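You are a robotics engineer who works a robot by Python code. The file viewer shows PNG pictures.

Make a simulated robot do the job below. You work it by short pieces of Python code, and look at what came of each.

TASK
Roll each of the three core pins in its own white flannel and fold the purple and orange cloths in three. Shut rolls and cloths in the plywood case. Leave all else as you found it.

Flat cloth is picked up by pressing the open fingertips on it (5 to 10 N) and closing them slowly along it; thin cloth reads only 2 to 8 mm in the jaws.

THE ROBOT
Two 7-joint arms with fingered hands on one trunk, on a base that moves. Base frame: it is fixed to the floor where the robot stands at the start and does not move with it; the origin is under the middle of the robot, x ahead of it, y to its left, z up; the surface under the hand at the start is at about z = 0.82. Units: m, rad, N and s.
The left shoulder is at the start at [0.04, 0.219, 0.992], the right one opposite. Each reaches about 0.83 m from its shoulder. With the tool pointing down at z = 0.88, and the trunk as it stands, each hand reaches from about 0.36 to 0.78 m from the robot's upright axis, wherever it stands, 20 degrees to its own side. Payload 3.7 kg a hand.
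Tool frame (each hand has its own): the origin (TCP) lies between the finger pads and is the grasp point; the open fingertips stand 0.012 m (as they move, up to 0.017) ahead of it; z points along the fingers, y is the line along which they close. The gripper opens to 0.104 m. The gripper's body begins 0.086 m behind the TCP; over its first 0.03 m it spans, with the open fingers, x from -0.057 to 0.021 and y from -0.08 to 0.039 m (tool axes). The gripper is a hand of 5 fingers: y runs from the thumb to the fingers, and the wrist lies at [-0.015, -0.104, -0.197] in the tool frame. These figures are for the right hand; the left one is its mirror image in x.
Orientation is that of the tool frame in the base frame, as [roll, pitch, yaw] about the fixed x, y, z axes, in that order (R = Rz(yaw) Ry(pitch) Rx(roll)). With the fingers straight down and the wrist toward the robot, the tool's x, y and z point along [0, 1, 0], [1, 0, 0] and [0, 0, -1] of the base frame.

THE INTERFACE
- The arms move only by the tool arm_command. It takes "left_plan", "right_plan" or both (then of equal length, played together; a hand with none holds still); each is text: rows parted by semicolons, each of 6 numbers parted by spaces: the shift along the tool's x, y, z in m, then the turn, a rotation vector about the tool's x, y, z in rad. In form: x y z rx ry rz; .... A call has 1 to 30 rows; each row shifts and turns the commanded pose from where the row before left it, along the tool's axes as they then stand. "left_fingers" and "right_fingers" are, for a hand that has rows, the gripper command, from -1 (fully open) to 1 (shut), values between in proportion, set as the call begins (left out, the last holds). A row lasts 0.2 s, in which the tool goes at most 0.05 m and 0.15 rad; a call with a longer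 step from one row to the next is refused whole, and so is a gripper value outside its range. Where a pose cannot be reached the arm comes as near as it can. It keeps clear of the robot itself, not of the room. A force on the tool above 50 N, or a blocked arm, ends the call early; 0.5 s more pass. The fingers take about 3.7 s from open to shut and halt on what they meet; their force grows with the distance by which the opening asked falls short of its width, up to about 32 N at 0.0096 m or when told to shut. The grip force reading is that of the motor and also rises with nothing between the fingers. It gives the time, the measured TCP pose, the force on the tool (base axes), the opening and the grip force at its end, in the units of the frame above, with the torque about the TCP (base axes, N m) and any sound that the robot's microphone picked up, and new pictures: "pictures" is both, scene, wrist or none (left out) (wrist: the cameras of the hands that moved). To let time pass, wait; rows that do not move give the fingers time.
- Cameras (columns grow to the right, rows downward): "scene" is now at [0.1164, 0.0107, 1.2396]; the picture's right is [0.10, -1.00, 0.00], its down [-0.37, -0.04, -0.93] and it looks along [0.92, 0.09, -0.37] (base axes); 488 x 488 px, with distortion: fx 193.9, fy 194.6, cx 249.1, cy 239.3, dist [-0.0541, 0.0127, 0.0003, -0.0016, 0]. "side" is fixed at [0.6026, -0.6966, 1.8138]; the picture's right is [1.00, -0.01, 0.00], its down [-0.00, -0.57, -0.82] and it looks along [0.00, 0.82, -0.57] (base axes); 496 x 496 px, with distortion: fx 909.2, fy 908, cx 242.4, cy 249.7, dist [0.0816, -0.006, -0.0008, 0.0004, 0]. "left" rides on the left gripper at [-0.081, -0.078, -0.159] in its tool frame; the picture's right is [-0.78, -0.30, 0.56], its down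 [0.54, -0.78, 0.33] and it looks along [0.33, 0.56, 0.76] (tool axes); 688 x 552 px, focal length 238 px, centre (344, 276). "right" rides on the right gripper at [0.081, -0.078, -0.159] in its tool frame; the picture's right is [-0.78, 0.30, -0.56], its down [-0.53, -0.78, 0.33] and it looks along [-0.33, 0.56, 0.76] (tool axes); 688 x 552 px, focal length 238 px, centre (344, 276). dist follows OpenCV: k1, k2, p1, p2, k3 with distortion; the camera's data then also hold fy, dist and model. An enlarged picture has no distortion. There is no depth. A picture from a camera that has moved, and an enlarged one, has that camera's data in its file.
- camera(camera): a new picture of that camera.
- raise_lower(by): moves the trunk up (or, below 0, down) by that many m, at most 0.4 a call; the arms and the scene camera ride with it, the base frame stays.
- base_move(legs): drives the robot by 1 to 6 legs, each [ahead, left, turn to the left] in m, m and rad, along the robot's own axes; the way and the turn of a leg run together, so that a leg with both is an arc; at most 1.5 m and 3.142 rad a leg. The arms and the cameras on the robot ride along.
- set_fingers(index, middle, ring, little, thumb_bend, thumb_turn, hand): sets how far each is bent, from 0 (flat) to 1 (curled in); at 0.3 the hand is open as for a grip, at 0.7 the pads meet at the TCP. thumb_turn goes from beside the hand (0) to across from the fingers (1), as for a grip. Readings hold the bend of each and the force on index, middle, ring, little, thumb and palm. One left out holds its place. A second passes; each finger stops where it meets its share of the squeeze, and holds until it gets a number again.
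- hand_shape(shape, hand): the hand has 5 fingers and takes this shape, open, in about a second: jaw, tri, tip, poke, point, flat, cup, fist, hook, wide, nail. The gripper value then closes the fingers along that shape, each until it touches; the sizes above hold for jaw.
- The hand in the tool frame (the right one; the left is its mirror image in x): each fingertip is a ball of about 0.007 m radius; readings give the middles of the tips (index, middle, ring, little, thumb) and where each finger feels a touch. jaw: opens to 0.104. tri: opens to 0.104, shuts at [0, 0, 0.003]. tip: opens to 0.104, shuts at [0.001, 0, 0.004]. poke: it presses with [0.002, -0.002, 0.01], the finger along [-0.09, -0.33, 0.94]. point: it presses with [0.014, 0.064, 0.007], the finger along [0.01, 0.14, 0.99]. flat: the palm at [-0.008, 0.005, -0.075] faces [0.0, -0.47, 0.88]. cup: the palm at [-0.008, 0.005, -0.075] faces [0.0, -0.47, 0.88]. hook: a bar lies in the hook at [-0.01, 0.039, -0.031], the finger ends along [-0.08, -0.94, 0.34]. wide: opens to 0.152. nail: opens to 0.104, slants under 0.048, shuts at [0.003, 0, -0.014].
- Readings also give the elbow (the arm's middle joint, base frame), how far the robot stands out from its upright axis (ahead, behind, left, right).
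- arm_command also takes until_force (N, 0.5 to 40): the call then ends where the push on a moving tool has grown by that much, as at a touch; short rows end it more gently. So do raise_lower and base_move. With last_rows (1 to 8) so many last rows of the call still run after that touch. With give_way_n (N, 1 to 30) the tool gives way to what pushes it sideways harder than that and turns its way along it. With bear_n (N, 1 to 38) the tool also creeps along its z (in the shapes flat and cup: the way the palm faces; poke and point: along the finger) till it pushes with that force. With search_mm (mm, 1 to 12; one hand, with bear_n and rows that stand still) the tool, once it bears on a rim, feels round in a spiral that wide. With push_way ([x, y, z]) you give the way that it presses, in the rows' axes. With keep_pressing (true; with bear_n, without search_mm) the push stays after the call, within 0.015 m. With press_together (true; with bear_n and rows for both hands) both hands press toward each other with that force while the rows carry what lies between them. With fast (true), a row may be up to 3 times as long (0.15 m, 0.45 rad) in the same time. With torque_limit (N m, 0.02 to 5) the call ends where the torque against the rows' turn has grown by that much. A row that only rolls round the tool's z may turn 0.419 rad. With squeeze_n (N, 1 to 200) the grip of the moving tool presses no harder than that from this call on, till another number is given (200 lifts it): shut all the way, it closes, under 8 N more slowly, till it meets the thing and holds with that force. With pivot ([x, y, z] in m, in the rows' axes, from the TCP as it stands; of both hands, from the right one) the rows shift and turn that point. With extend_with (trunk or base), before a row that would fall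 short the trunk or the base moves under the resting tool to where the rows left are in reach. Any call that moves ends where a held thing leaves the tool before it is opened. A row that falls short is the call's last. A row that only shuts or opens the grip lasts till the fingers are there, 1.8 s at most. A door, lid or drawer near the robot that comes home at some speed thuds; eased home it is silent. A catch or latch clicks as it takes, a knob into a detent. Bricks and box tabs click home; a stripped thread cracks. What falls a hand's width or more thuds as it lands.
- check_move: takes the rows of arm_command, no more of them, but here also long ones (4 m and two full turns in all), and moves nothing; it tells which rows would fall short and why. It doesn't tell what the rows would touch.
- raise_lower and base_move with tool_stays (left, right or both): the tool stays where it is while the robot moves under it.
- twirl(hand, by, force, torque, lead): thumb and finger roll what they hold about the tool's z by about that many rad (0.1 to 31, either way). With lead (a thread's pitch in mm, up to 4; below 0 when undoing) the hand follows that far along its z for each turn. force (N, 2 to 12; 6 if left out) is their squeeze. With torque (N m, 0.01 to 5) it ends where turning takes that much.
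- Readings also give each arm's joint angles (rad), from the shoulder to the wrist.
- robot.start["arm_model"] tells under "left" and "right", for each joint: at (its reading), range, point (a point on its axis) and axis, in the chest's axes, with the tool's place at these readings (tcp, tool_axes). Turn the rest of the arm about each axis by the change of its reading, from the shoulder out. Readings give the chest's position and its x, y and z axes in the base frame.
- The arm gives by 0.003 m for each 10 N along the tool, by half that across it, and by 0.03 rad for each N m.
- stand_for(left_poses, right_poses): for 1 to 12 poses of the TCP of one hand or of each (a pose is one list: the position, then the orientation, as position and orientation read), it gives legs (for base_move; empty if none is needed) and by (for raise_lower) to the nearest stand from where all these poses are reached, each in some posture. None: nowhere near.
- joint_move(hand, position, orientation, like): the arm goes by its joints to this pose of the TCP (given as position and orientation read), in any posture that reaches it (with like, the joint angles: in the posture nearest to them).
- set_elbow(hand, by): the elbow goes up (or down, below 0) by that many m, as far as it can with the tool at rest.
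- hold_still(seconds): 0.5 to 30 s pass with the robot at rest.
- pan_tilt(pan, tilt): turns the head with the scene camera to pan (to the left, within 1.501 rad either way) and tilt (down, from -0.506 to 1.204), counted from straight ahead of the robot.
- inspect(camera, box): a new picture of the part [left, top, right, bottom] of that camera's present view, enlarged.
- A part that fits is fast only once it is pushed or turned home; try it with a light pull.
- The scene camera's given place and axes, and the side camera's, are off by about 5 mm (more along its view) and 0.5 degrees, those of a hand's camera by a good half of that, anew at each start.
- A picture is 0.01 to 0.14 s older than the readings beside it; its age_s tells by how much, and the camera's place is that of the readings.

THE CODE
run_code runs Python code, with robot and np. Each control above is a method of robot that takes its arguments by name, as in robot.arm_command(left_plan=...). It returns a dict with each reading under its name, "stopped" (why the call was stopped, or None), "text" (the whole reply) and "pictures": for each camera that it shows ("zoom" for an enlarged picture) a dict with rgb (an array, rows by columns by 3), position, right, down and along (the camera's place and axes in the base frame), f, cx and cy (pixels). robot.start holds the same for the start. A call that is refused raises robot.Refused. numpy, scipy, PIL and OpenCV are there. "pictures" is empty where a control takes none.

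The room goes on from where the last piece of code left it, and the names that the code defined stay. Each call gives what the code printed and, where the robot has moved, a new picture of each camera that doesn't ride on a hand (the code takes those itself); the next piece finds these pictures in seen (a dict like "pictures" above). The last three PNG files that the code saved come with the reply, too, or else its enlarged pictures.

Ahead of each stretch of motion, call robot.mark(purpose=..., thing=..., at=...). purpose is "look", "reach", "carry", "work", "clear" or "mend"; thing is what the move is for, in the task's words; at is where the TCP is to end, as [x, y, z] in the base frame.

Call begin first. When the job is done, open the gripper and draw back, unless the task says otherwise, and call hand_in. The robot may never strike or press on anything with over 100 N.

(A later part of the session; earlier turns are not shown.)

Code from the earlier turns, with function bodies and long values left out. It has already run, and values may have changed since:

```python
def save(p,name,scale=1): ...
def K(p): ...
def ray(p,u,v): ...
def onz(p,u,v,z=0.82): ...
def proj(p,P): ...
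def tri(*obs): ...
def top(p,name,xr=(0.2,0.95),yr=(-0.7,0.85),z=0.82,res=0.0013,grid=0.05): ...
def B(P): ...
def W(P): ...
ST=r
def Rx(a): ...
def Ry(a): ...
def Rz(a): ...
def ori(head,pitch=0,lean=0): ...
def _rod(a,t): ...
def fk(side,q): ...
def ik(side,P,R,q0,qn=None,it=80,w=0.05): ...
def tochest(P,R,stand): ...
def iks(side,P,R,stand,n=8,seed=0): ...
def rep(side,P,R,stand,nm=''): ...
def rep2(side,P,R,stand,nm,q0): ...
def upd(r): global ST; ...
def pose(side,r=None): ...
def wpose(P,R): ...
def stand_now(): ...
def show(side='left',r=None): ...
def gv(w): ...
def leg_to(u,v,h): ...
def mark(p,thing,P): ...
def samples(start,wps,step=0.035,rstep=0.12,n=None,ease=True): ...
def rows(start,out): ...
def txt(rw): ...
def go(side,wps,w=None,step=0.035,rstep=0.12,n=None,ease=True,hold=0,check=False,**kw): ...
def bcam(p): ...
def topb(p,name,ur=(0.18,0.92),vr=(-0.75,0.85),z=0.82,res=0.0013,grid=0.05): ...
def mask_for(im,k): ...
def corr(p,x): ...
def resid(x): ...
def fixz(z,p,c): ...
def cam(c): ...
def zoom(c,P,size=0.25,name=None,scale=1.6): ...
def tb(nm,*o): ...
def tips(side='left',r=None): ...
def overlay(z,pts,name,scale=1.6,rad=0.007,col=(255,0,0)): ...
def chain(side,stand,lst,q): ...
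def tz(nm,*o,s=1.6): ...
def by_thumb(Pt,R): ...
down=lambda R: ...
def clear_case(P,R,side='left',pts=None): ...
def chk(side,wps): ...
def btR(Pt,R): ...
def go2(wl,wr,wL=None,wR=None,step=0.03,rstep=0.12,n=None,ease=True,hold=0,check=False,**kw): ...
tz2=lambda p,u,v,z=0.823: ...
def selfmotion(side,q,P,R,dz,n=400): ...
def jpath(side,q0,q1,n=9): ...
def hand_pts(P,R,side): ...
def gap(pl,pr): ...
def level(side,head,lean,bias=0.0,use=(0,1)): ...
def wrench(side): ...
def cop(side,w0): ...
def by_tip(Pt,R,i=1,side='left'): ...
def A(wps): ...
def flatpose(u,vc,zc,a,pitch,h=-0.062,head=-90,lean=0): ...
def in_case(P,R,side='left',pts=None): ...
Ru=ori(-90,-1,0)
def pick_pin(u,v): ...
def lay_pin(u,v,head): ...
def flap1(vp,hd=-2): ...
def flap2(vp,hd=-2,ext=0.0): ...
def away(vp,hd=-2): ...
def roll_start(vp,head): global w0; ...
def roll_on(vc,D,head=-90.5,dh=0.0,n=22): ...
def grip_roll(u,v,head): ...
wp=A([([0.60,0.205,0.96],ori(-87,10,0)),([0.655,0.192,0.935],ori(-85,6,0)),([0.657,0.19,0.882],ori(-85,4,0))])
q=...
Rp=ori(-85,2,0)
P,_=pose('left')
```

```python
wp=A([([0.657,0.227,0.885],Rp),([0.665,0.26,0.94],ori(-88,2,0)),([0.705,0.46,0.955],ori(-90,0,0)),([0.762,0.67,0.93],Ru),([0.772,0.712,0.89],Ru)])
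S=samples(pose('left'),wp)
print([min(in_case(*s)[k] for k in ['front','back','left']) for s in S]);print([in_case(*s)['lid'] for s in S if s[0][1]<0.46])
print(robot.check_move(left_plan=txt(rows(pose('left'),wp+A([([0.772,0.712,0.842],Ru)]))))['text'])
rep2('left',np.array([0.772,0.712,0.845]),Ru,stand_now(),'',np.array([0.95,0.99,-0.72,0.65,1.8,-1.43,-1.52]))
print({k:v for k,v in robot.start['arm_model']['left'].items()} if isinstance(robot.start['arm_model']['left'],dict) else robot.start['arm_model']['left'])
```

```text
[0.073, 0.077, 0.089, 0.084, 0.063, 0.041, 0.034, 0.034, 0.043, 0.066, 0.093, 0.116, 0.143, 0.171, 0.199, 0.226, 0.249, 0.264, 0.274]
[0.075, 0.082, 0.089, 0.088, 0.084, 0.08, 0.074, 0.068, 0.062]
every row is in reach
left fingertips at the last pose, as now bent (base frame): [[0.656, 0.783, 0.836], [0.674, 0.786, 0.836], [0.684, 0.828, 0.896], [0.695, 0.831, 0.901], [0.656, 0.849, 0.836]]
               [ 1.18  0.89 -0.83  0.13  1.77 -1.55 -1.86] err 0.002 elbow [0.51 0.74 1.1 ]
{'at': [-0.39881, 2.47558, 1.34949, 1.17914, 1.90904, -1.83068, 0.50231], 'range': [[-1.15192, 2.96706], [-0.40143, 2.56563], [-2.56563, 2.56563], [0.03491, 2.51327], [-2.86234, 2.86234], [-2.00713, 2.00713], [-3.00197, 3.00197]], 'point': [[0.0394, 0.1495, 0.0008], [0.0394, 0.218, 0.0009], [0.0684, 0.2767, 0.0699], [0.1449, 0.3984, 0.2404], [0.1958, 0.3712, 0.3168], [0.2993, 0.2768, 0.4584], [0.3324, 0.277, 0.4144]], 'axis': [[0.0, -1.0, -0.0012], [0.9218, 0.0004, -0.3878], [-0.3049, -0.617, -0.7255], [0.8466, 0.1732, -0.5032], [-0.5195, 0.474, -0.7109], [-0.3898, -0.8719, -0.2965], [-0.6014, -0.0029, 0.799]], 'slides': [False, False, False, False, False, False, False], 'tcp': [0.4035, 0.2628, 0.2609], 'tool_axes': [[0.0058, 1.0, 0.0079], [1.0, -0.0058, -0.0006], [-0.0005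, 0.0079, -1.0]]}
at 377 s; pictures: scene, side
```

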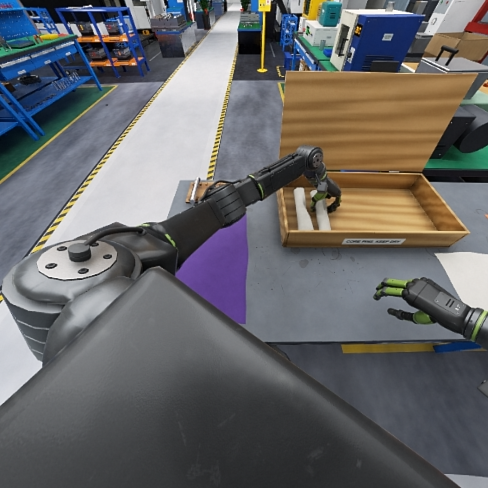

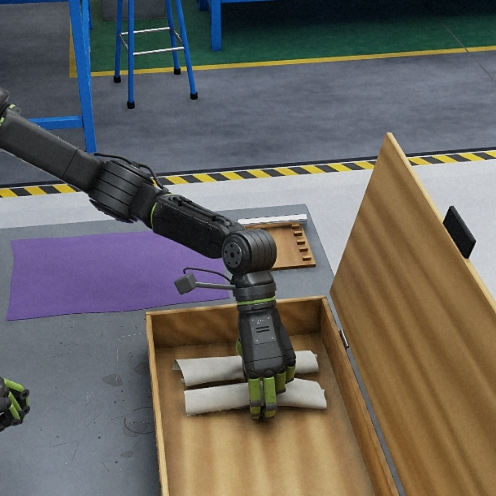

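```python
mark('reach','third core pin',[0.771,0.712,0.846])
wp[-1]=(np.array([0.770,0.712,0.89]),Ru)
go('left',wp,step=0.035)
z1=zoom('side',[0.655,0.25,0.85],0.3,'a.png')
z2=zoom('scene',[0.655,0.25,0.85],0.26,'b.png')
z3=zoom('left',[0.76,0.71,0.85],0.2,'c.png')
```

```text
left t 381.7 stop: None P [0.77  0.712 0.887] y [ 0.   -1.    0.02] z [-0.002 -0.02  -1.   ] F [-0.2  0.5  0.2] w 0.0505 g 0.0 ff [0.0, 0.0, 0.0, 0.0, 0.1, 0.1]
    q [ 0.97  1.   -0.4   0.54  1.52 -1.64 -1.6 ] elbow [0.492 0.785 1.087] stand [ 0.058  0.495 -0.591  1.171]
     ["left joints allow a turn about the tool's z of: [0.0, -3.665]"]
at 382 s; pictures: scene, side, a.png, b.png, c.png
```

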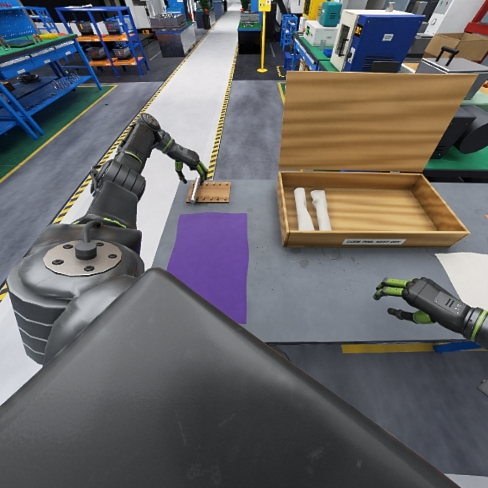

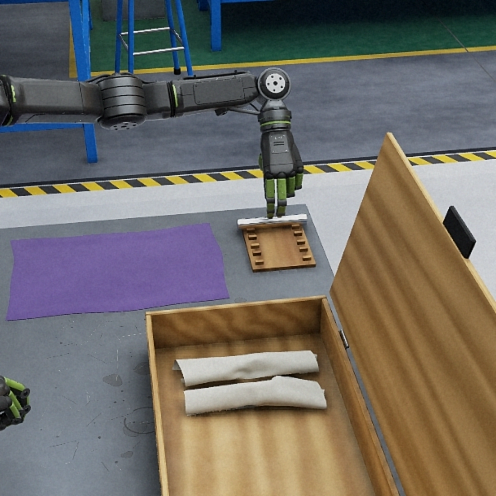

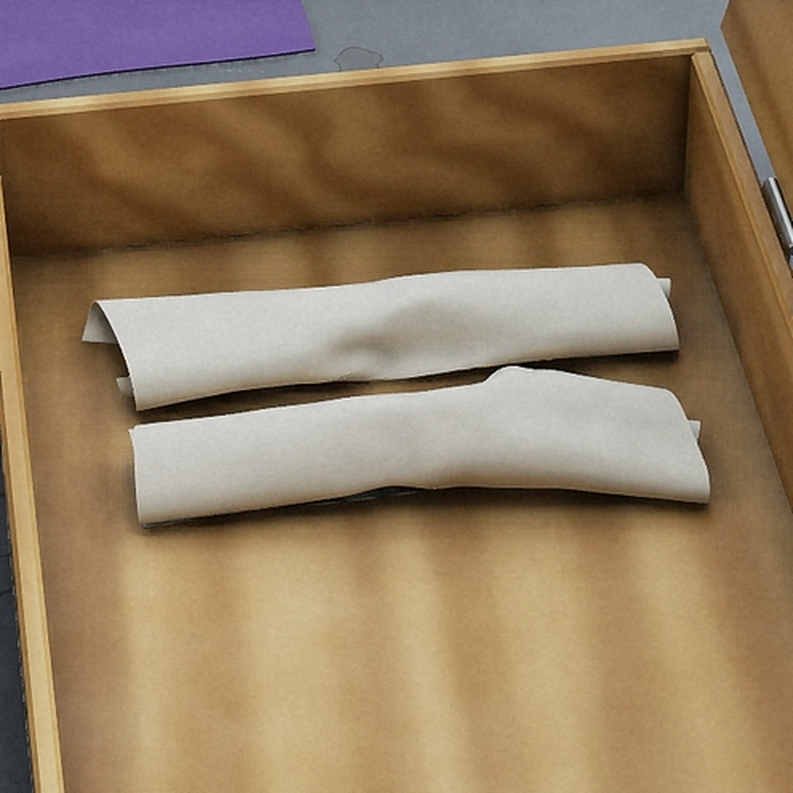

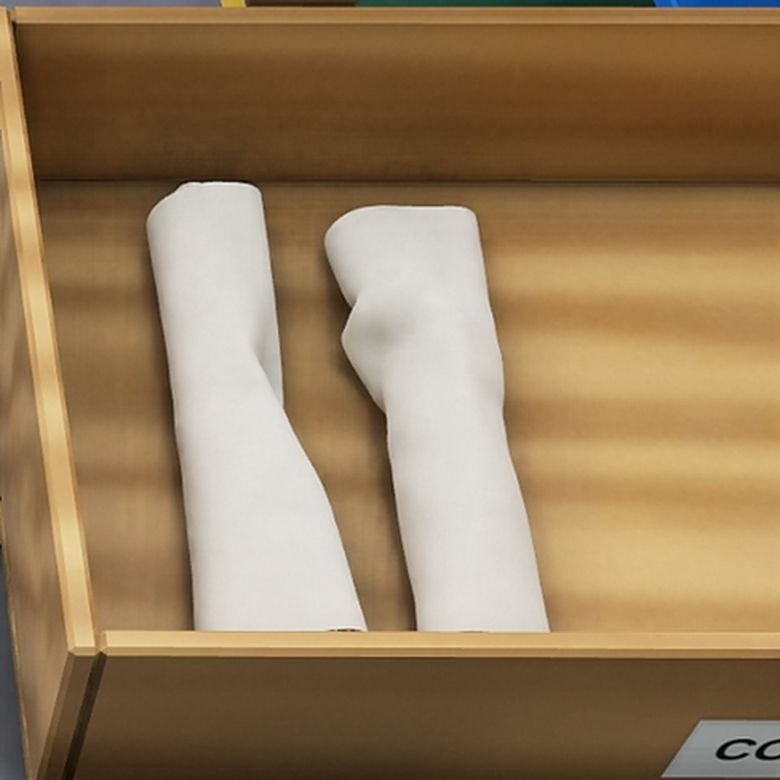

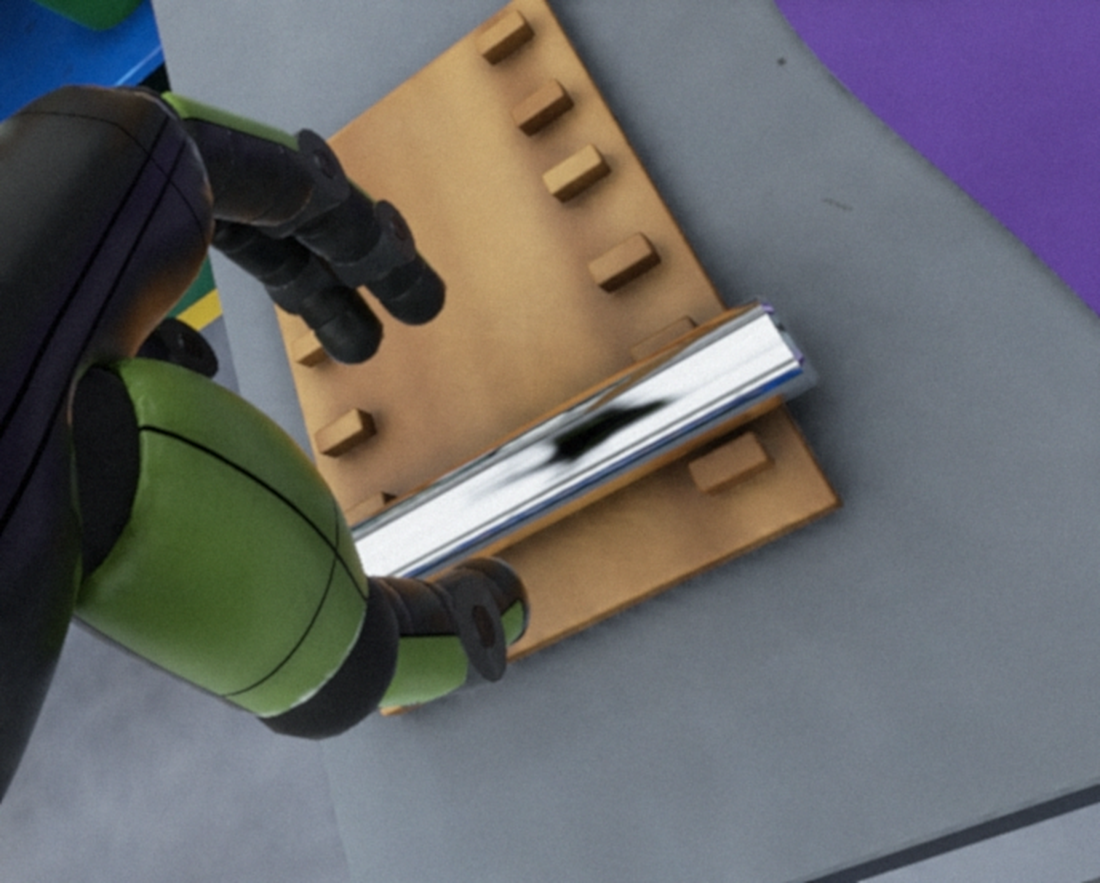

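```python
print(B(onz(z3,785/1.6,347/1.6,0.843)).round(4),B(onz(z3,400/1.6,550/1.6,0.843)).round(4))
pick_pin(0.771,0.712)
assert ST['left_grasp_force']>8 and 0.012<ST['left_grip_width']<0.022
mark('carry','third core pin',[0.369,-0.20,0.838])
go('left',[([0.771,0.712,0.878],Ru)],n=4,ease=False,squeeze_n=13)
print(wrench('left'),np.array(ST['left_fingertips']).round(4)[[0,1,4]])
```

```text
[0.706 0.714 0.843] [0.809 0.712 0.843]
left t 383.0 stop: None P [0.771 0.712 0.867] y [ 0.001 -1.     0.021] z [ 0.    -0.021 -1.   ] F [-0.5  0.3  0. ] w 0.0323 g 0.0 ff [0.1, 0.0, 0.0, 0.0, 0.0, 0.1]
    q [ 0.99  0.96 -0.41  0.45  1.5  -1.61 -1.67] elbow [0.495 0.776 1.084] stand [ 0.058  0.495 -0.591  1.171]
     ["left joints allow a turn about the tool's z of: [0.0, -3.665]"]
left t 383.8 stop: None P [0.771 0.712 0.853] y [ 0.001 -1.     0.014] z [-0.002 -0.014 -1.   ] F [-0.2  0.4  0. ] w 0.0347 g 0.1 ff [0.0, 0.0, 0.0, 0.0, 0.1, 0.0]
    q [ 0.98  0.95 -0.41  0.41  1.49 -1.59 -1.7 ] elbow [0.497 0.771 1.081] stand [ 0.058  0.495 -0.593  1.171]
     ["left joints allow a turn about the tool's z of: [0.0, -3.665]"]
left t 385.1 stop: stopped in row 3 (left hand): the force on the tool changed by as much as was asked; the commanded pose now lies on the row's line, as far along as the tool got P [0.771 0.713 0.846] y [ 0.001 -1.     0.014] z [-0.002 -0.014 -1.   ] F [-0.1  0.5  0.3] w 0.0349 g 0.0 ff [0.1, 0.3, 0.1, 0.1, 0.3, 0.1]
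    q [ 0.99  0.94 -0.41  0.38  1.49 -1.58 -1.72] elbow [0.498 0.767 1.081] stand [ 0.058  0.495 -0.593  1.171]
     ["left joints allow a turn about the tool's z of: [0.0, -3.665]", "stopped in row 3 (left hand): the force on the tool changed by as much as was asked; the commanded pose now lies on the row's line, as far along as the tool got"]
left t 387.8 stop: None P [0.771 0.713 0.846] y [ 0.002 -1.     0.011] z [-0.002 -0.011 -1.   ] F [-0.4  1.8  3.3] w 0.0156 g 10.3 ff [4.0, 5.3, 0.0, 0.0, 14.2, 0.0]
    q [ 1.01  0.93 -0.42  0.36  1.48 -1.58 -1.73] elbow [0.5   0.765 1.083] stand [ 0.058  0.495 -0.591  1.171]
     ["left joints allow a turn about the tool's z of: [0.0, -3.665]"]
[[-0.008  0.015  0.004]
 [ 0.009  0.014  0.004]
 [ 0.025 -0.005 -0.065]
 [ 0.037 -0.007 -0.07 ]
 [-0.    -0.018  0.003]]
left t 389.1 stop: None P [0.771 0.712 0.877] y [ 0.    -1.     0.023] z [-0.002 -0.023 -1.   ] F [-0.2  0.5 -4.2] w 0.0161 g 13.1 ff [5.5, 6.7, 0.0, 0.0, 12.2, 0.1]
    q [ 0.98  0.98 -0.38  0.49  1.5  -1.63 -1.64] elbow [0.494 0.78  1.085] stand [ 0.058  0.495 -0.591  1.171]
     ["left joints allow a turn about the tool's z of: [0.0, -3.665]"]
(array([-0.225,  0.538, -4.2  ]), array([-0.095, -0.027,  0.04 ])) [[-0.009  0.014  0.003]
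 [ 0.009  0.014  0.004]
 [-0.001 -0.019  0.004]]
at 389 s; pictures: scene, side
```

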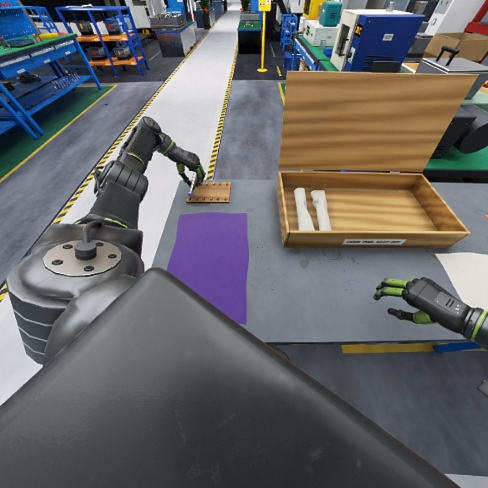

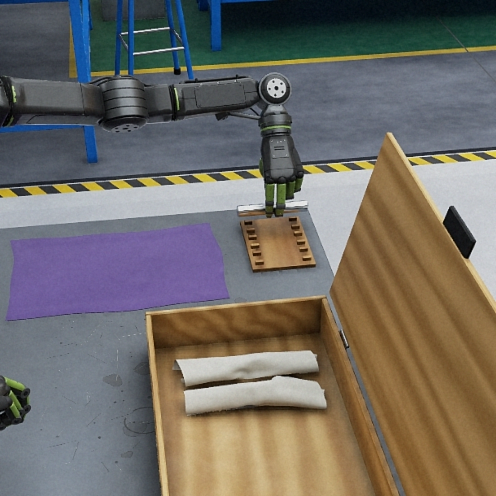

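```python
wp=A([([0.73,0.69,0.888],Ru),([0.60,0.60,0.89],ori(-92,-1,0)),([0.44,0.485,0.89],ori(-96,-1,0)),([0.408,0.38,0.89],ori(-99,-1,0))])
S=samples(pose('left'),wp,step=0.03)
print(min(clear_case(*s)[0] for s in S),min(gap(s,pose('right'))[0] for s in S),chk('left',wp))
go('left',wp,step=0.03)
upd(robot.base_move(legs=[leg_to(-0.047,-0.096,-0.452)]));show('left');show('right')
z2=zoom('scene',[0.37,-0.23,0.83],0.34,'b.png')
z3=zoom('left',[0.36,-0.20,0.83],0.3,'c.png')
```

```text
0.0404 0.151 every row is in reach
left t 394.1 stop: None P [0.406 0.38  0.889] y [-0.156 -0.988  0.016] z [-0.002 -0.015 -1.   ] F [-0.1  0.5 -4.4] w 0.0158 g 12.6 ff [4.9, 6.7, 0.1, 0.0, 11.8, 0.1]
    q [ 0.48  0.72 -0.62  2.28  1.06 -1.38 -0.1 ] elbow [0.433 0.751 0.962] stand [ 0.058  0.495 -0.593  1.171]
     ["left joints allow a turn about the tool's z of: [3.491, -1.222]"]
left t 397.4 stop: None P [ 0.315 -0.162  0.889] y [-0.023 -1.     0.016] z [ 0.007 -0.016 -1.   ] F [-0.2 -0.1 -4.1] w 0.0156 g 13.2 ff [4.6, 7.5, 0.0, 0.0, 12.2, 0.1]
    q [ 0.48  0.73 -0.62  2.28  1.07 -1.38 -0.11] elbow [0.289 0.212 0.962] stand [-0.048 -0.094 -0.452  1.171]
right t 397.4 stop: None P [ 0.234 -0.391  0.9  ] y [0.665 0.664 0.342] z [ 0.243  0.24  -0.94 ] F [-0.1  0.9  0.2] w 0.0313 g 0.1 ff [0.1, 0.1, 0.0, 0.1, 0.1, 0.0]
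    q [ 0.5   1.14 -0.75  2.13  1.69 -0.72 -0.67] elbow [-0.154 -0.6    1.052] stand [-0.048 -0.094 -0.452  1.171]
at 397 s; pictures: scene, side, b.png, c.png
```

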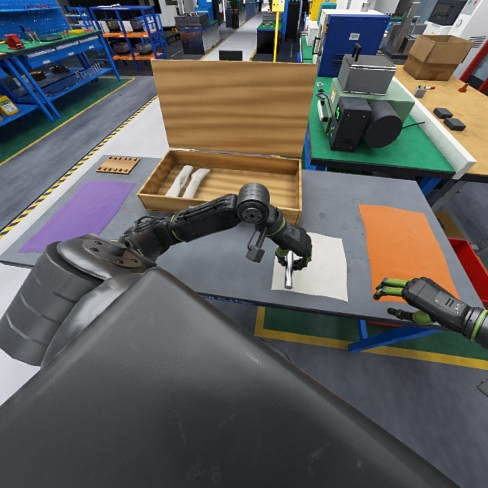

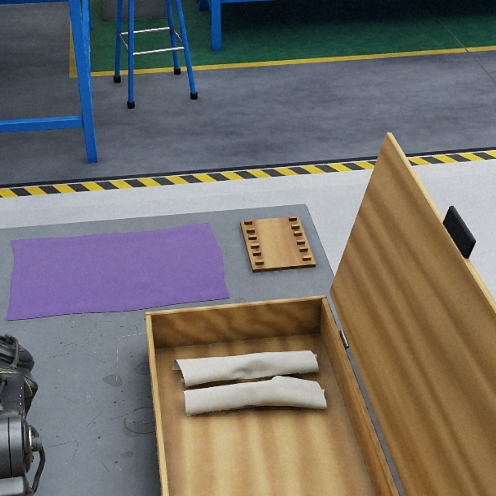

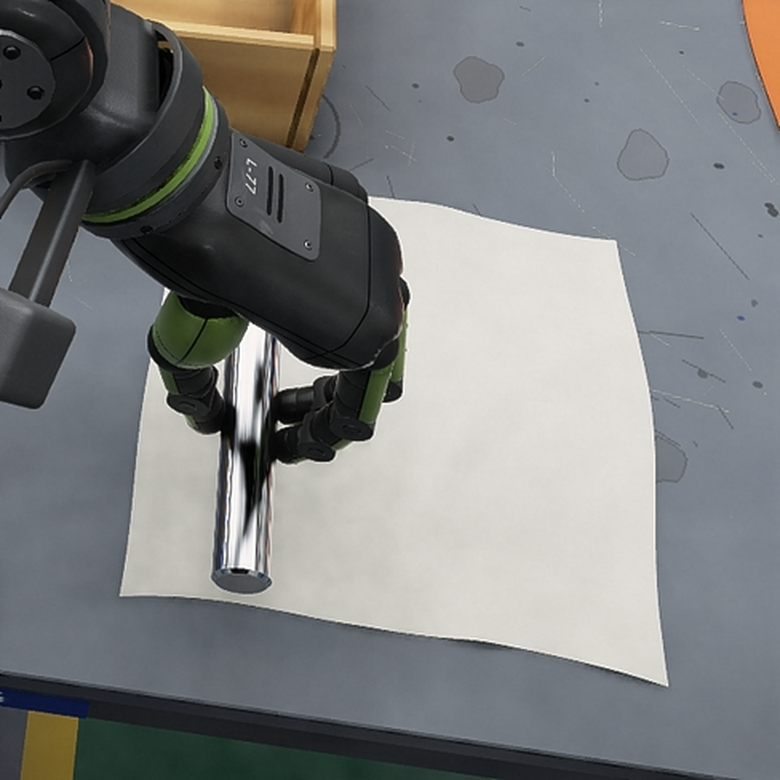

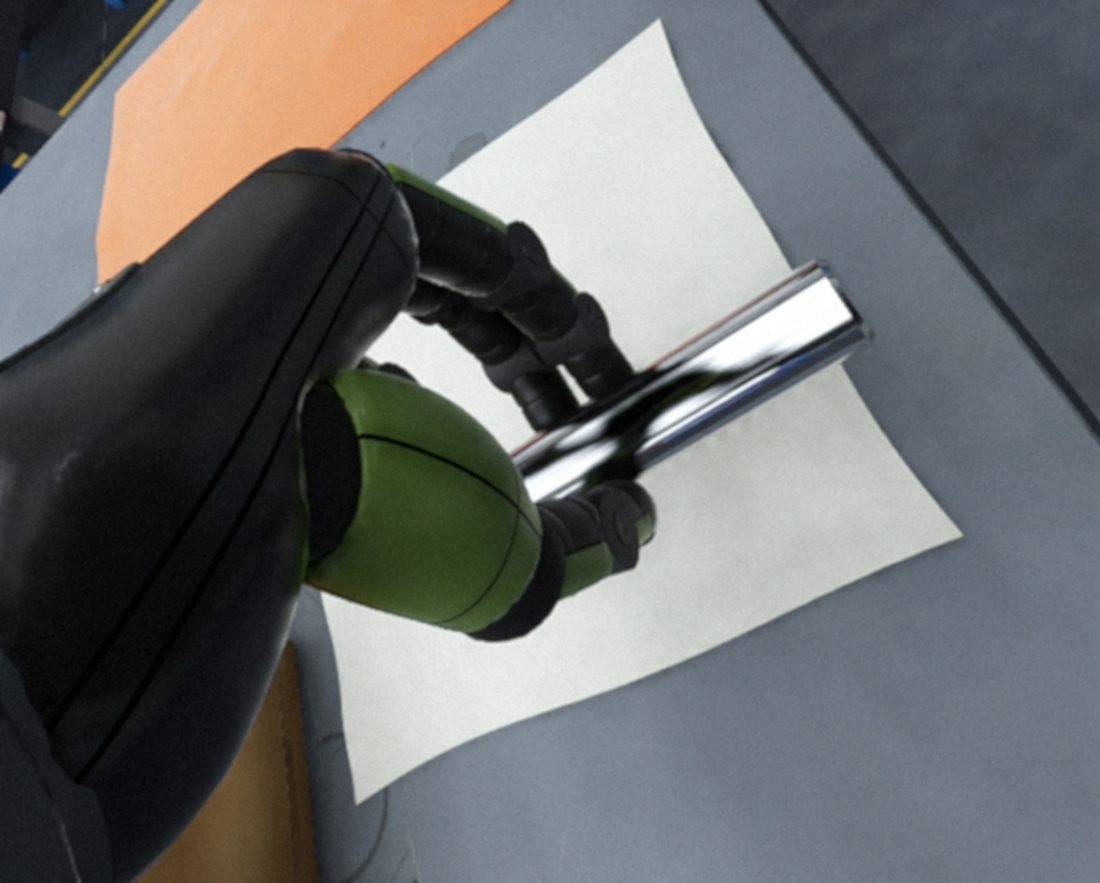

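```python
for nm,(x,y) in [('nL',(962,537)),('e',(800,605)),('e',(600,693)),('e',(450,750)),('fL',(357,803)),('nR',(660,18))]:
    print('L',nm,B(onz(z3,x/1.6,y/1.6,0.824)).round(4))
for nm,(x,y) in [('nL',(120,596)),('e',(132,500)),('e',(144,400)),('nR',(668,686)),('R',(656,480)),('fR',(616,240))]:
    print('S',nm,B(onz(z2,x/1.6,y/1.6,0.823)).round(4))
for nm,(x,y) in [('pin near',(842,302)),('pin',(700,382)),('pin far',(530,480))]:
    print('L',nm,B(onz(z3,x/1.6,y/1.6,0.888)).round(4))
```

```text
L nL [ 0.261 -0.12   0.824]
L e [ 0.307 -0.122  0.824]
L e [ 0.374 -0.125  0.824]
L e [ 0.435 -0.129  0.824]
L fL [ 0.48  -0.127  0.824]
L nR [ 0.256 -0.34   0.824]
S nL [ 0.259 -0.121  0.823]
S e [ 0.303 -0.123  0.823]
S e [ 0.352 -0.124  0.823]
S nR [ 0.254 -0.338  0.823]
S R [ 0.345 -0.346  0.823]
S fR [ 0.474 -0.345  0.823]
L pin near [ 0.25  -0.16   0.888]
L pin [ 0.286 -0.162  0.888]
L pin far [ 0.337 -0.164  0.888]
at 397 s; pictures: none, as the robot has not moved
```

```python
lay_pin(0.364,-0.200,-91)
RL0=ori(-92,-1.5,7);RR0=ori(88,-1,0);dv=-0.271
P,R=pose('left')
Lw=A([(P+[0,0,0.026],R),([0.41,0.095+dv,0.878],ori(-92,-1,4)),([0.443,0.112+dv,0.865],RL0),([0.443,0.112+dv,0.846],RL0)])
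Rw=A([([0.243,-0.06+dv,0.905],ori(55,-17,0)),([0.26,0.04+dv,0.895],ori(75,-8,0)),([0.286,0.117+dv,0.868],RR0),([0.288,0.121+dv,0.842],RR0)])
sl=samples(pose('left'),Lw,n=15);sr=samples(pose('right'),Rw,n=15)
print(min(gap(a,b)[0] for a,b in zip(sl,sr)),min(clear_case(*a)[0] for a in sl))
t=go2(Lw,Rw,n=15,check=True).split('\n')[0];print(t);assert 'every row' in t
mark('reach','third white flannel (flap)',[0.443,0.112+dv,0.836])
go2(Lw,Rw,n=15,wL=0.032,wR=0.032)
wl0,wr0=wrench('left'),wrench('right')
go2([([0.443,0.112+dv,0.834],RL0)],[([0.288,0.121+dv,0.829],RR0)],n=4,ease=False,until_force=2.5)
go2([],[],n=0,hold=4,bear_n=7)
print(cop('left',wl0),cop('right',wr0));print(tips('left'));print(tips('right'))
z1=zoom('right',[0.29,0.12+dv,0.83],0.14,'a.png')
z2=zoom('scene',[0.37,0.1+dv,0.83],0.3,'b.png')
z3=zoom('left',[0.43,0.11+dv,0.83],0.14,'c.png')
```

```text
left t 399.1 stop: None P [ 0.364 -0.198  0.846] y [-0.016 -1.     0.018] z [ 0.002 -0.018 -1.   ] F [-0.2  0.6 -4.1] w 0.0156 g 12.6 ff [4.7, 7.5, 0.0, 0.0, 12.2, 0.1]
    q [ 0.54  0.62 -0.69  2.    1.03 -1.29 -0.26] elbow [0.295 0.176 0.95 ] stand [-0.044 -0.094 -0.448  1.171]
     ["left joints allow a turn about the tool's z of: [3.142, -1.745]"]
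left t 400.6 stop: stopped in row 4 (left hand): the force on the tool changed by as much as was asked; the commanded pose now lies on the row's line, as far along as the tool got P [ 0.364 -0.199  0.837] y [-0.014 -1.     0.016] z [ 0.003 -0.016 -1.   ] F [-0.4  0.6 -3.3] w 0.0163 g 13.2 ff [6.1, 6.7, 0.0, 0.0, 13.2, 0.0]
    q [ 0.52  0.61 -0.7   1.98  1.01 -1.27 -0.27] elbow [0.292 0.177 0.947] stand [-0.044 -0.094 -0.448  1.171]
     ["left joints allow a turn about the tool's z of: [3.142, -1.92]", "stopped in row 4 (left hand): the force on the tool changed by as much as was asked; the commanded pose now lies on the row's line, as far along as the tool got"]
left t 402.1 stop: None P [ 0.364 -0.2    0.837] y [-0.014 -1.     0.018] z [ 0.003 -0.018 -1.   ] F [-0.2  0.4 -0.1] w 0.0331 g 0.1 ff [0.0, 0.1, 0.0, 0.1, 0.0, 0.0]
    q [ 0.52  0.61 -0.7   1.98  1.01 -1.27 -0.27] elbow [0.292 0.176 0.947] stand [-0.044 -0.094 -0.448  1.171]
     ["left joints allow a turn about the tool's z of: [3.142, -1.92]"]
0.06 0.0104
every row is in reach
left t 406.1 stop: None P [ 0.443 -0.159  0.846] y [-0.042 -0.999  0.026] z [ 0.116 -0.031 -0.993] F [-0.1  0.7  0.1] w 0.0331 g 0.1 ff [0.0, 0.1, 0.1, 0.0, 0.0, 0.0]
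    q [ 0.56  0.72 -0.62  1.86  1.13 -1.21 -0.52] elbow [0.304 0.202 0.971] stand [-0.044 -0.094 -0.448  1.171]
     ["left joints allow a turn about the tool's z of: [2.967, -1.745]", "right joints allow a turn about the tool's z of: [1.92, -2.618]"]
right t 406.1 stop: None P [ 0.288 -0.15   0.841] y [0.035 0.999 0.016] z [-0.001  0.016 -1.   ] F [-0.2  0.   0.1] w 0.0329 g 0.0 ff [0.0, 0.1, 0.1, 0.0, 0.0, 0.0]
    q [ 0.92  0.23 -1.25  1.73  1.36 -1.26 -0.68] elbow [ 0.099 -0.468  0.987] stand [-0.044 -0.094 -0.448  1.171]
     ["left joints allow a turn about the tool's z of: [2.967, -1.745]", "right joints allow a turn about the tool's z of: [1.92, -2.618]"]
left t 407.6 stop: stopped in row 4 (left hand): the force on the tool changed by as much as was asked; the commanded pose now lies on the row's line, as far along as the tool got P [ 0.443 -0.159  0.837] y [-0.044 -0.999  0.024] z [ 0.116 -0.029 -0.993] F [-0.3  0.7  1.1] w 0.0338 g 0.0 ff [0.0, 0.0, 0.0, 0.0, 0.9, 0.0]
    q [ 0.55  0.71 -0.63  1.85  1.13 -1.2  -0.54] elbow [0.301 0.202 0.968] stand [-0.044 -0.094 -0.448  1.171]
     ["left joints allow a turn about the tool's z of: [2.967, -1.745]", "right joints allow a turn about the tool's z of: [2.094, -2.618]", "stopped in row 4 (left hand): the force on the tool changed by as much as was asked; the commanded pose now lies on the row's line, as far along as the tool got"]
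right t 407.6 stop: stopped in row 4 (left hand): the force on the tool changed by as much as was asked; the commanded pose now lies on the row's line, as far along as the tool got P [ 0.288 -0.15   0.833] y [0.035 0.999 0.015] z [-0.001  0.015 -1.   ] F [0.2 0.1 0.8] w 0.0331 g 0.1 ff [0.0, 0.0, 0.0, 0.1, 0.0, 0.1]
    q [ 0.91  0.23 -1.25  1.72  1.35 -1.25 -0.7 ] elbow [ 0.097 -0.468  0.983] stand [-0.044 -0.094 -0.448  1.171]
     ["left joints allow a turn about the tool's z of: [2.967, -1.745]", "right joints allow a turn about the tool's z of: [2.094, -2.618]", "stopped in row 4 (left hand): the force on the tool changed by as much as was asked; the commanded pose now lies on the row's line, as far along as the tool got"]
left t 409.0 stop: None P [ 0.443 -0.159  0.838] y [-0.04  -0.999  0.026] z [ 0.119 -0.031 -0.992] F [-1.3  1.8  7.7] w 0.0313 g 0.0 ff [0.0, 0.0, 0.1, 0.0, 7.7, 0.0]
    q [ 0.55  0.71 -0.63  1.84  1.12 -1.19 -0.54] elbow [0.301 0.202 0.968] stand [-0.044 -0.094 -0.448  1.171]
     ["left joints allow a turn about the tool's z of: [2.967, -1.745]", "right joints allow a turn about the tool's z of: [2.094, -2.618]"]
right t 409.0 stop: None P [ 0.288 -0.151  0.833] y [0.035 0.999 0.013] z [ 0.002  0.013 -1.   ] F [ 0.4 -0.6  8. ] w 0.0307 g 0.1 ff [0.0, 0.0, 0.1, 0.1, 2.2, 0.0]
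    q [ 0.91  0.23 -1.25  1.71  1.35 -1.25 -0.7 ] elbow [ 0.097 -0.468  0.984] stand [-0.044 -0.094 -0.448  1.171]
     ["left joints allow a turn about the tool's z of: [2.967, -1.745]", "right joints allow a turn about the tool's z of: [2.094, -2.618]"]
('F', array([-1.2,  1.1,  7.6]), 'cop(tool x,y)', array([ 0.004, -0.029])) ('F', array([ 0.6, -0.6,  7.9]), 'cop(tool x,y)', array([ 0.004, -0.024]))
[[ 0.434 -0.182  0.834]
 [ 0.451 -0.182  0.835]
 [ 0.461 -0.151  0.896]
 [ 0.471 -0.149  0.904]
 [ 0.445 -0.135  0.834]]
[[ 0.28  -0.127  0.829]
 [ 0.298 -0.128  0.83 ]
 [ 0.312 -0.16   0.888]
 [ 0.324 -0.162  0.894]
 [ 0.288 -0.173  0.83 ]]
at 409 s; pictures: scene, side, a.png, b.png, c.png
```

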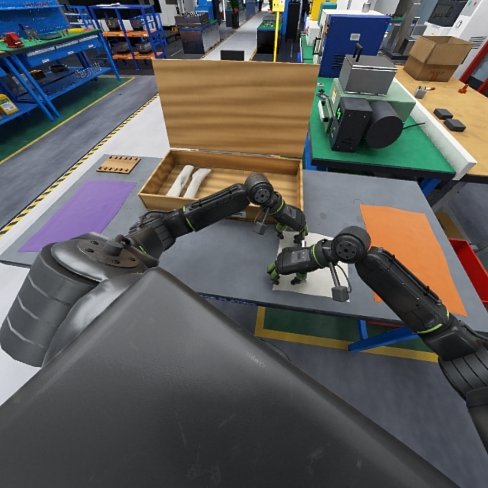

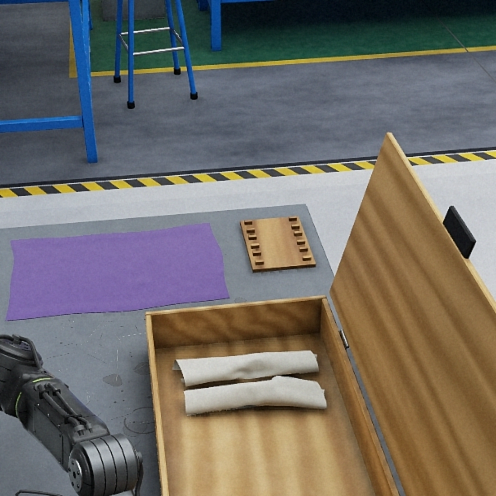

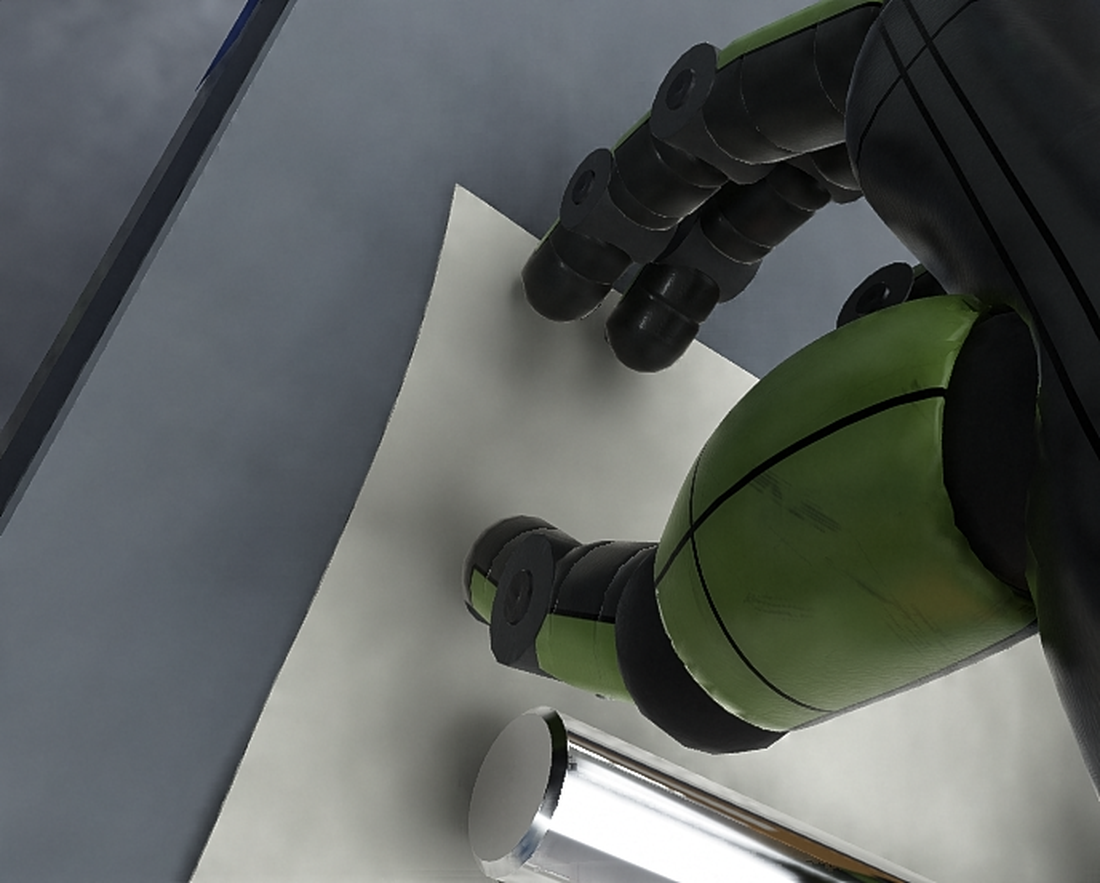

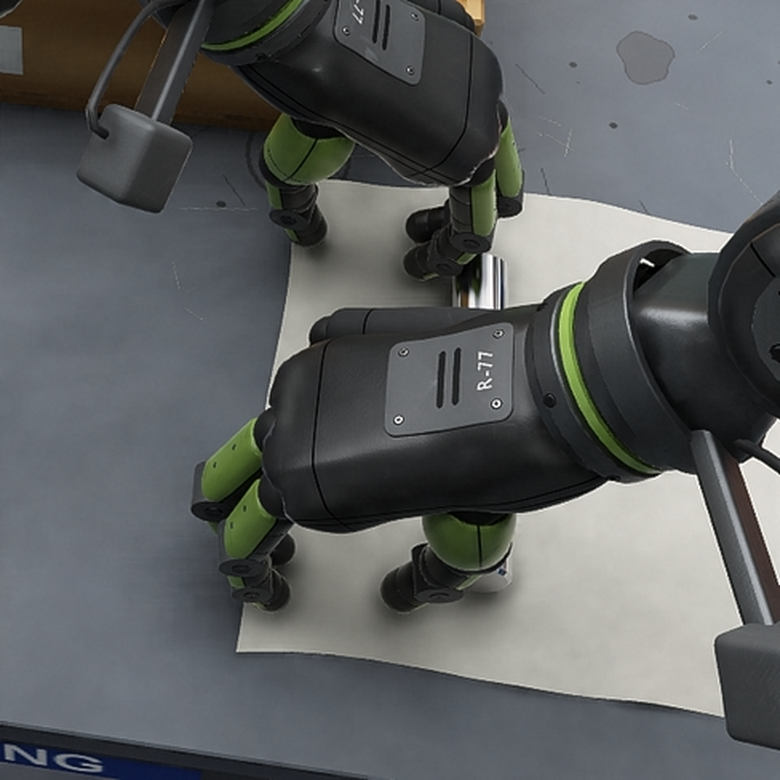

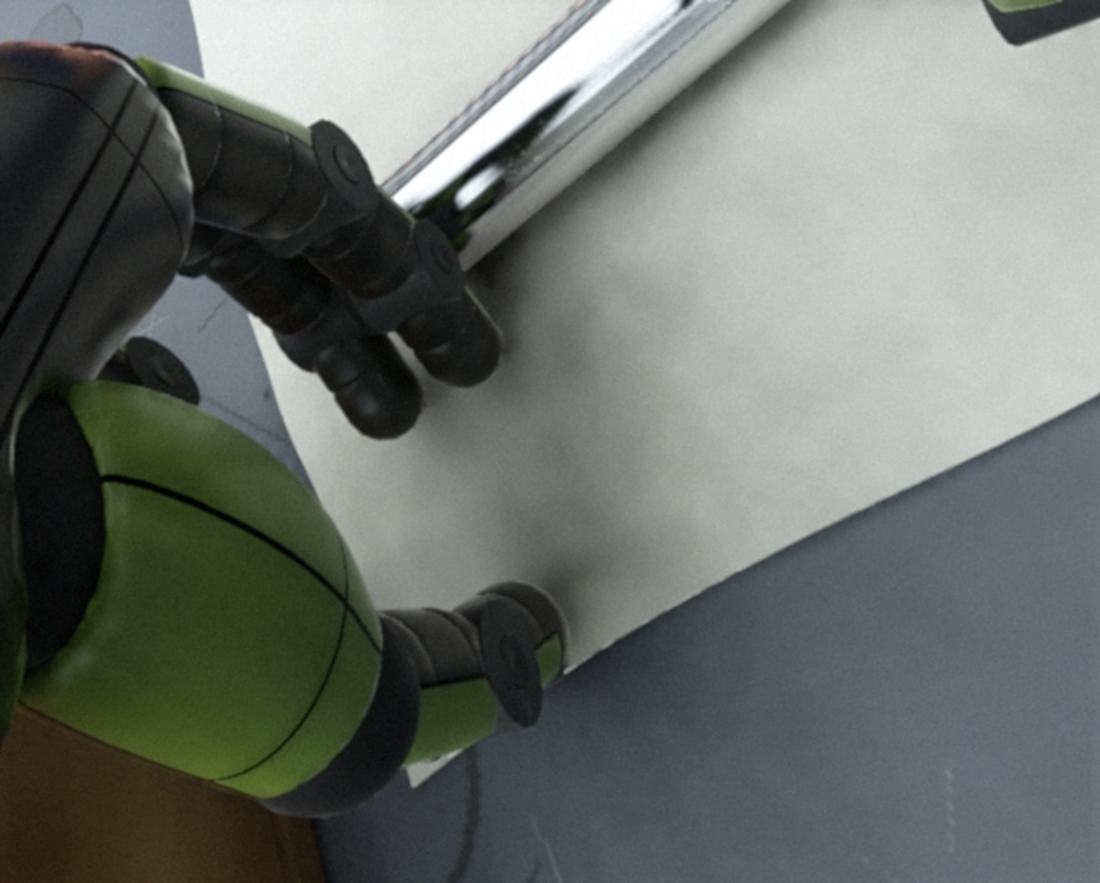

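```python
P,R=pose('left');Pr,Rr=pose('right')
go2([(P,R@Rx(np.radians(0.4)))],[(Pr+[0,0,-0.0004],Rr@Rx(np.radians(1.1)))],n=1,ease=False,hold=2,bear_n=7)
print(cop('left',wl0),cop('right',wr0))
```

```text
left t 410.1 stop: None P [ 0.443 -0.16   0.837] y [-0.04  -0.999  0.029] z [ 0.116 -0.034 -0.993] F [-0.2 -0.9  5.8] w 0.0274 g 1.7 ff [3.3, 0.0, 0.1, 0.0, 0.6, 0.0]
    q [ 0.55  0.71 -0.63  1.84  1.12 -1.19 -0.54] elbow [0.301 0.202 0.968] stand [-0.044 -0.094 -0.448  1.171]
     ["left joints allow a turn about the tool's z of: [2.967, -1.745]", "right joints allow a turn about the tool's z of: [2.094, -1.745]"]
right t 410.1 stop: None P [ 0.288 -0.15   0.832] y [0.034 0.999 0.004] z [ 0.004  0.003 -1.   ] F [0.3 0.3 4.5] w 0.0342 g 0.1 ff [0.0, 0.0, 0.0, 0.0, 0.0, 0.0]
    q [ 0.91  0.23 -1.26  1.72  1.34 -1.25 -0.69] elbow [ 0.099 -0.467  0.984] stand [-0.044 -0.094 -0.448  1.171]
     ["left joints allow a turn about the tool's z of: [2.967, -1.745]", "right joints allow a turn about the tool's z of: [2.094, -1.745]"]
('F', array([-0.1, -1.6,  5.7]), 'cop(tool x,y)', array([-0.009,  0.013])) ('F', array([0.5, 0.2, 4.4]), 'cop(tool x,y)', array([0.011, 0.021]))
at 410 s; pictures: scene, side
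```

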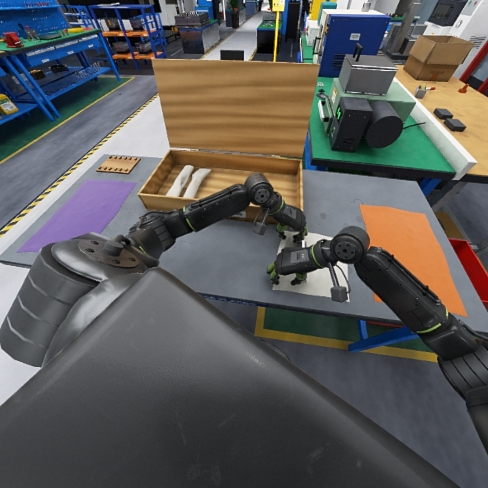

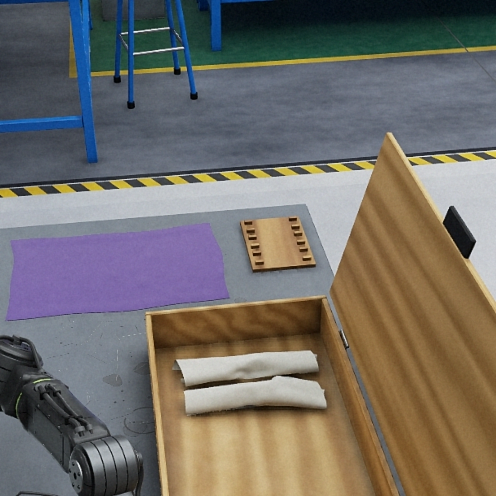

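```python
P,R=pose('left');Pr,Rr=pose('right')
mark('work','third white flannel (flap over the core pin)',[0.445,-0.257,0.857])
go2([(P+[0,-0.009,0],R@Rx(np.radians(-0.2)))],[(Pr+[0,-0.012,0],Rr@Rx(np.radians(-0.4)))],n=4,ease=False,hold=4,wL=0,wR=0,bear_n=7,squeeze_n=10)
print(cop('left',wl0),cop('right',wr0));print(np.array(ST['left_fingertips']).round(4)[[0,1,4]]);print(np.array(ST['right_fingertips']).round(4)[[0,1,4]])
z1=zoom('right',[0.29,0.11+dv,0.83],0.14,'a.png')
z2=zoom('scene',[0.37,0.1+dv,0.83],0.3,'b.png')
z3=zoom('left',[0.43,0.10+dv,0.83],0.14,'c.png')
```

```text
left t 411.3 stop: stopped in row 3 (right hand): the held thing left the tool; the commanded pose is now the measured one P [ 0.443 -0.163  0.836] y [-0.04  -0.999  0.033] z [ 0.115 -0.038 -0.993] F [-0.5  0.5  0.1] w 0.0159 g 9.8 ff [0.0, 0.1, 0.1, 0.0, 0.0, 0.0]
    q [ 0.55  0.7  -0.63  1.84  1.12 -1.19 -0.54] elbow [0.301 0.2   0.967] stand [-0.044 -0.094 -0.448  1.171]
     ["left joints allow a turn about the tool's z of: [2.967, -1.745]", "right joints allow a turn about the tool's z of: [2.094, -1.745]", 'stopped in row 3 (right hand): the held thing left the tool; the commanded pose is now the measured one']
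right t 411.3 stop: stopped in row 3 (right hand): the held thing left the tool; the commanded pose is now the measured one P [ 0.288 -0.152  0.833] y [0.034 0.999 0.011] z [ 0.002  0.011 -1.   ] F [0.  0.3 4.4] w 0.0103 g 0.0 ff [0.1, 0.1, 0.0, 0.0, 0.0, 0.1]
    q [ 0.91  0.24 -1.25  1.72  1.35 -1.25 -0.7 ] elbow [ 0.096 -0.469  0.984] stand [-0.044 -0.094 -0.448  1.171]
     ["left joints allow a turn about the tool's z of: [2.967, -1.745]", "right joints allow a turn about the tool's z of: [2.094, -1.745]", 'stopped in row 3 (right hand): the held thing left the tool; the commanded pose is now the measured one']
code76:5: RuntimeWarning: divide by zero encountered in scalar divide
  off=np.array([(-M[1]+dz*F[0])/F[2],(M[0]+dz*F[1])/F[2],0])
code76:6: RuntimeWarning: invalid value encountered in matmul
  return 'F',F.round(1),'cop(tool x,y)',(R.T@off)[:2].round(4)
('F', array([-0.4, -0.2,  0. ]), 'cop(tool x,y)', array([ nan, -inf])) ('F', array([0.2, 0.3, 4.3]), 'cop(tool x,y)', array([0.007, 0.009]))
[[-0.008  0.011  0.002]
 [ 0.009  0.011  0.001]
 [-0.001 -0.005  0.   ]]
[[ 0.008  0.013  0.004]
 [-0.009  0.013  0.004]
 [ 0.001 -0.013  0.004]]
at 413 s; pictures: scene, side, a.png, b.png, c.png
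```

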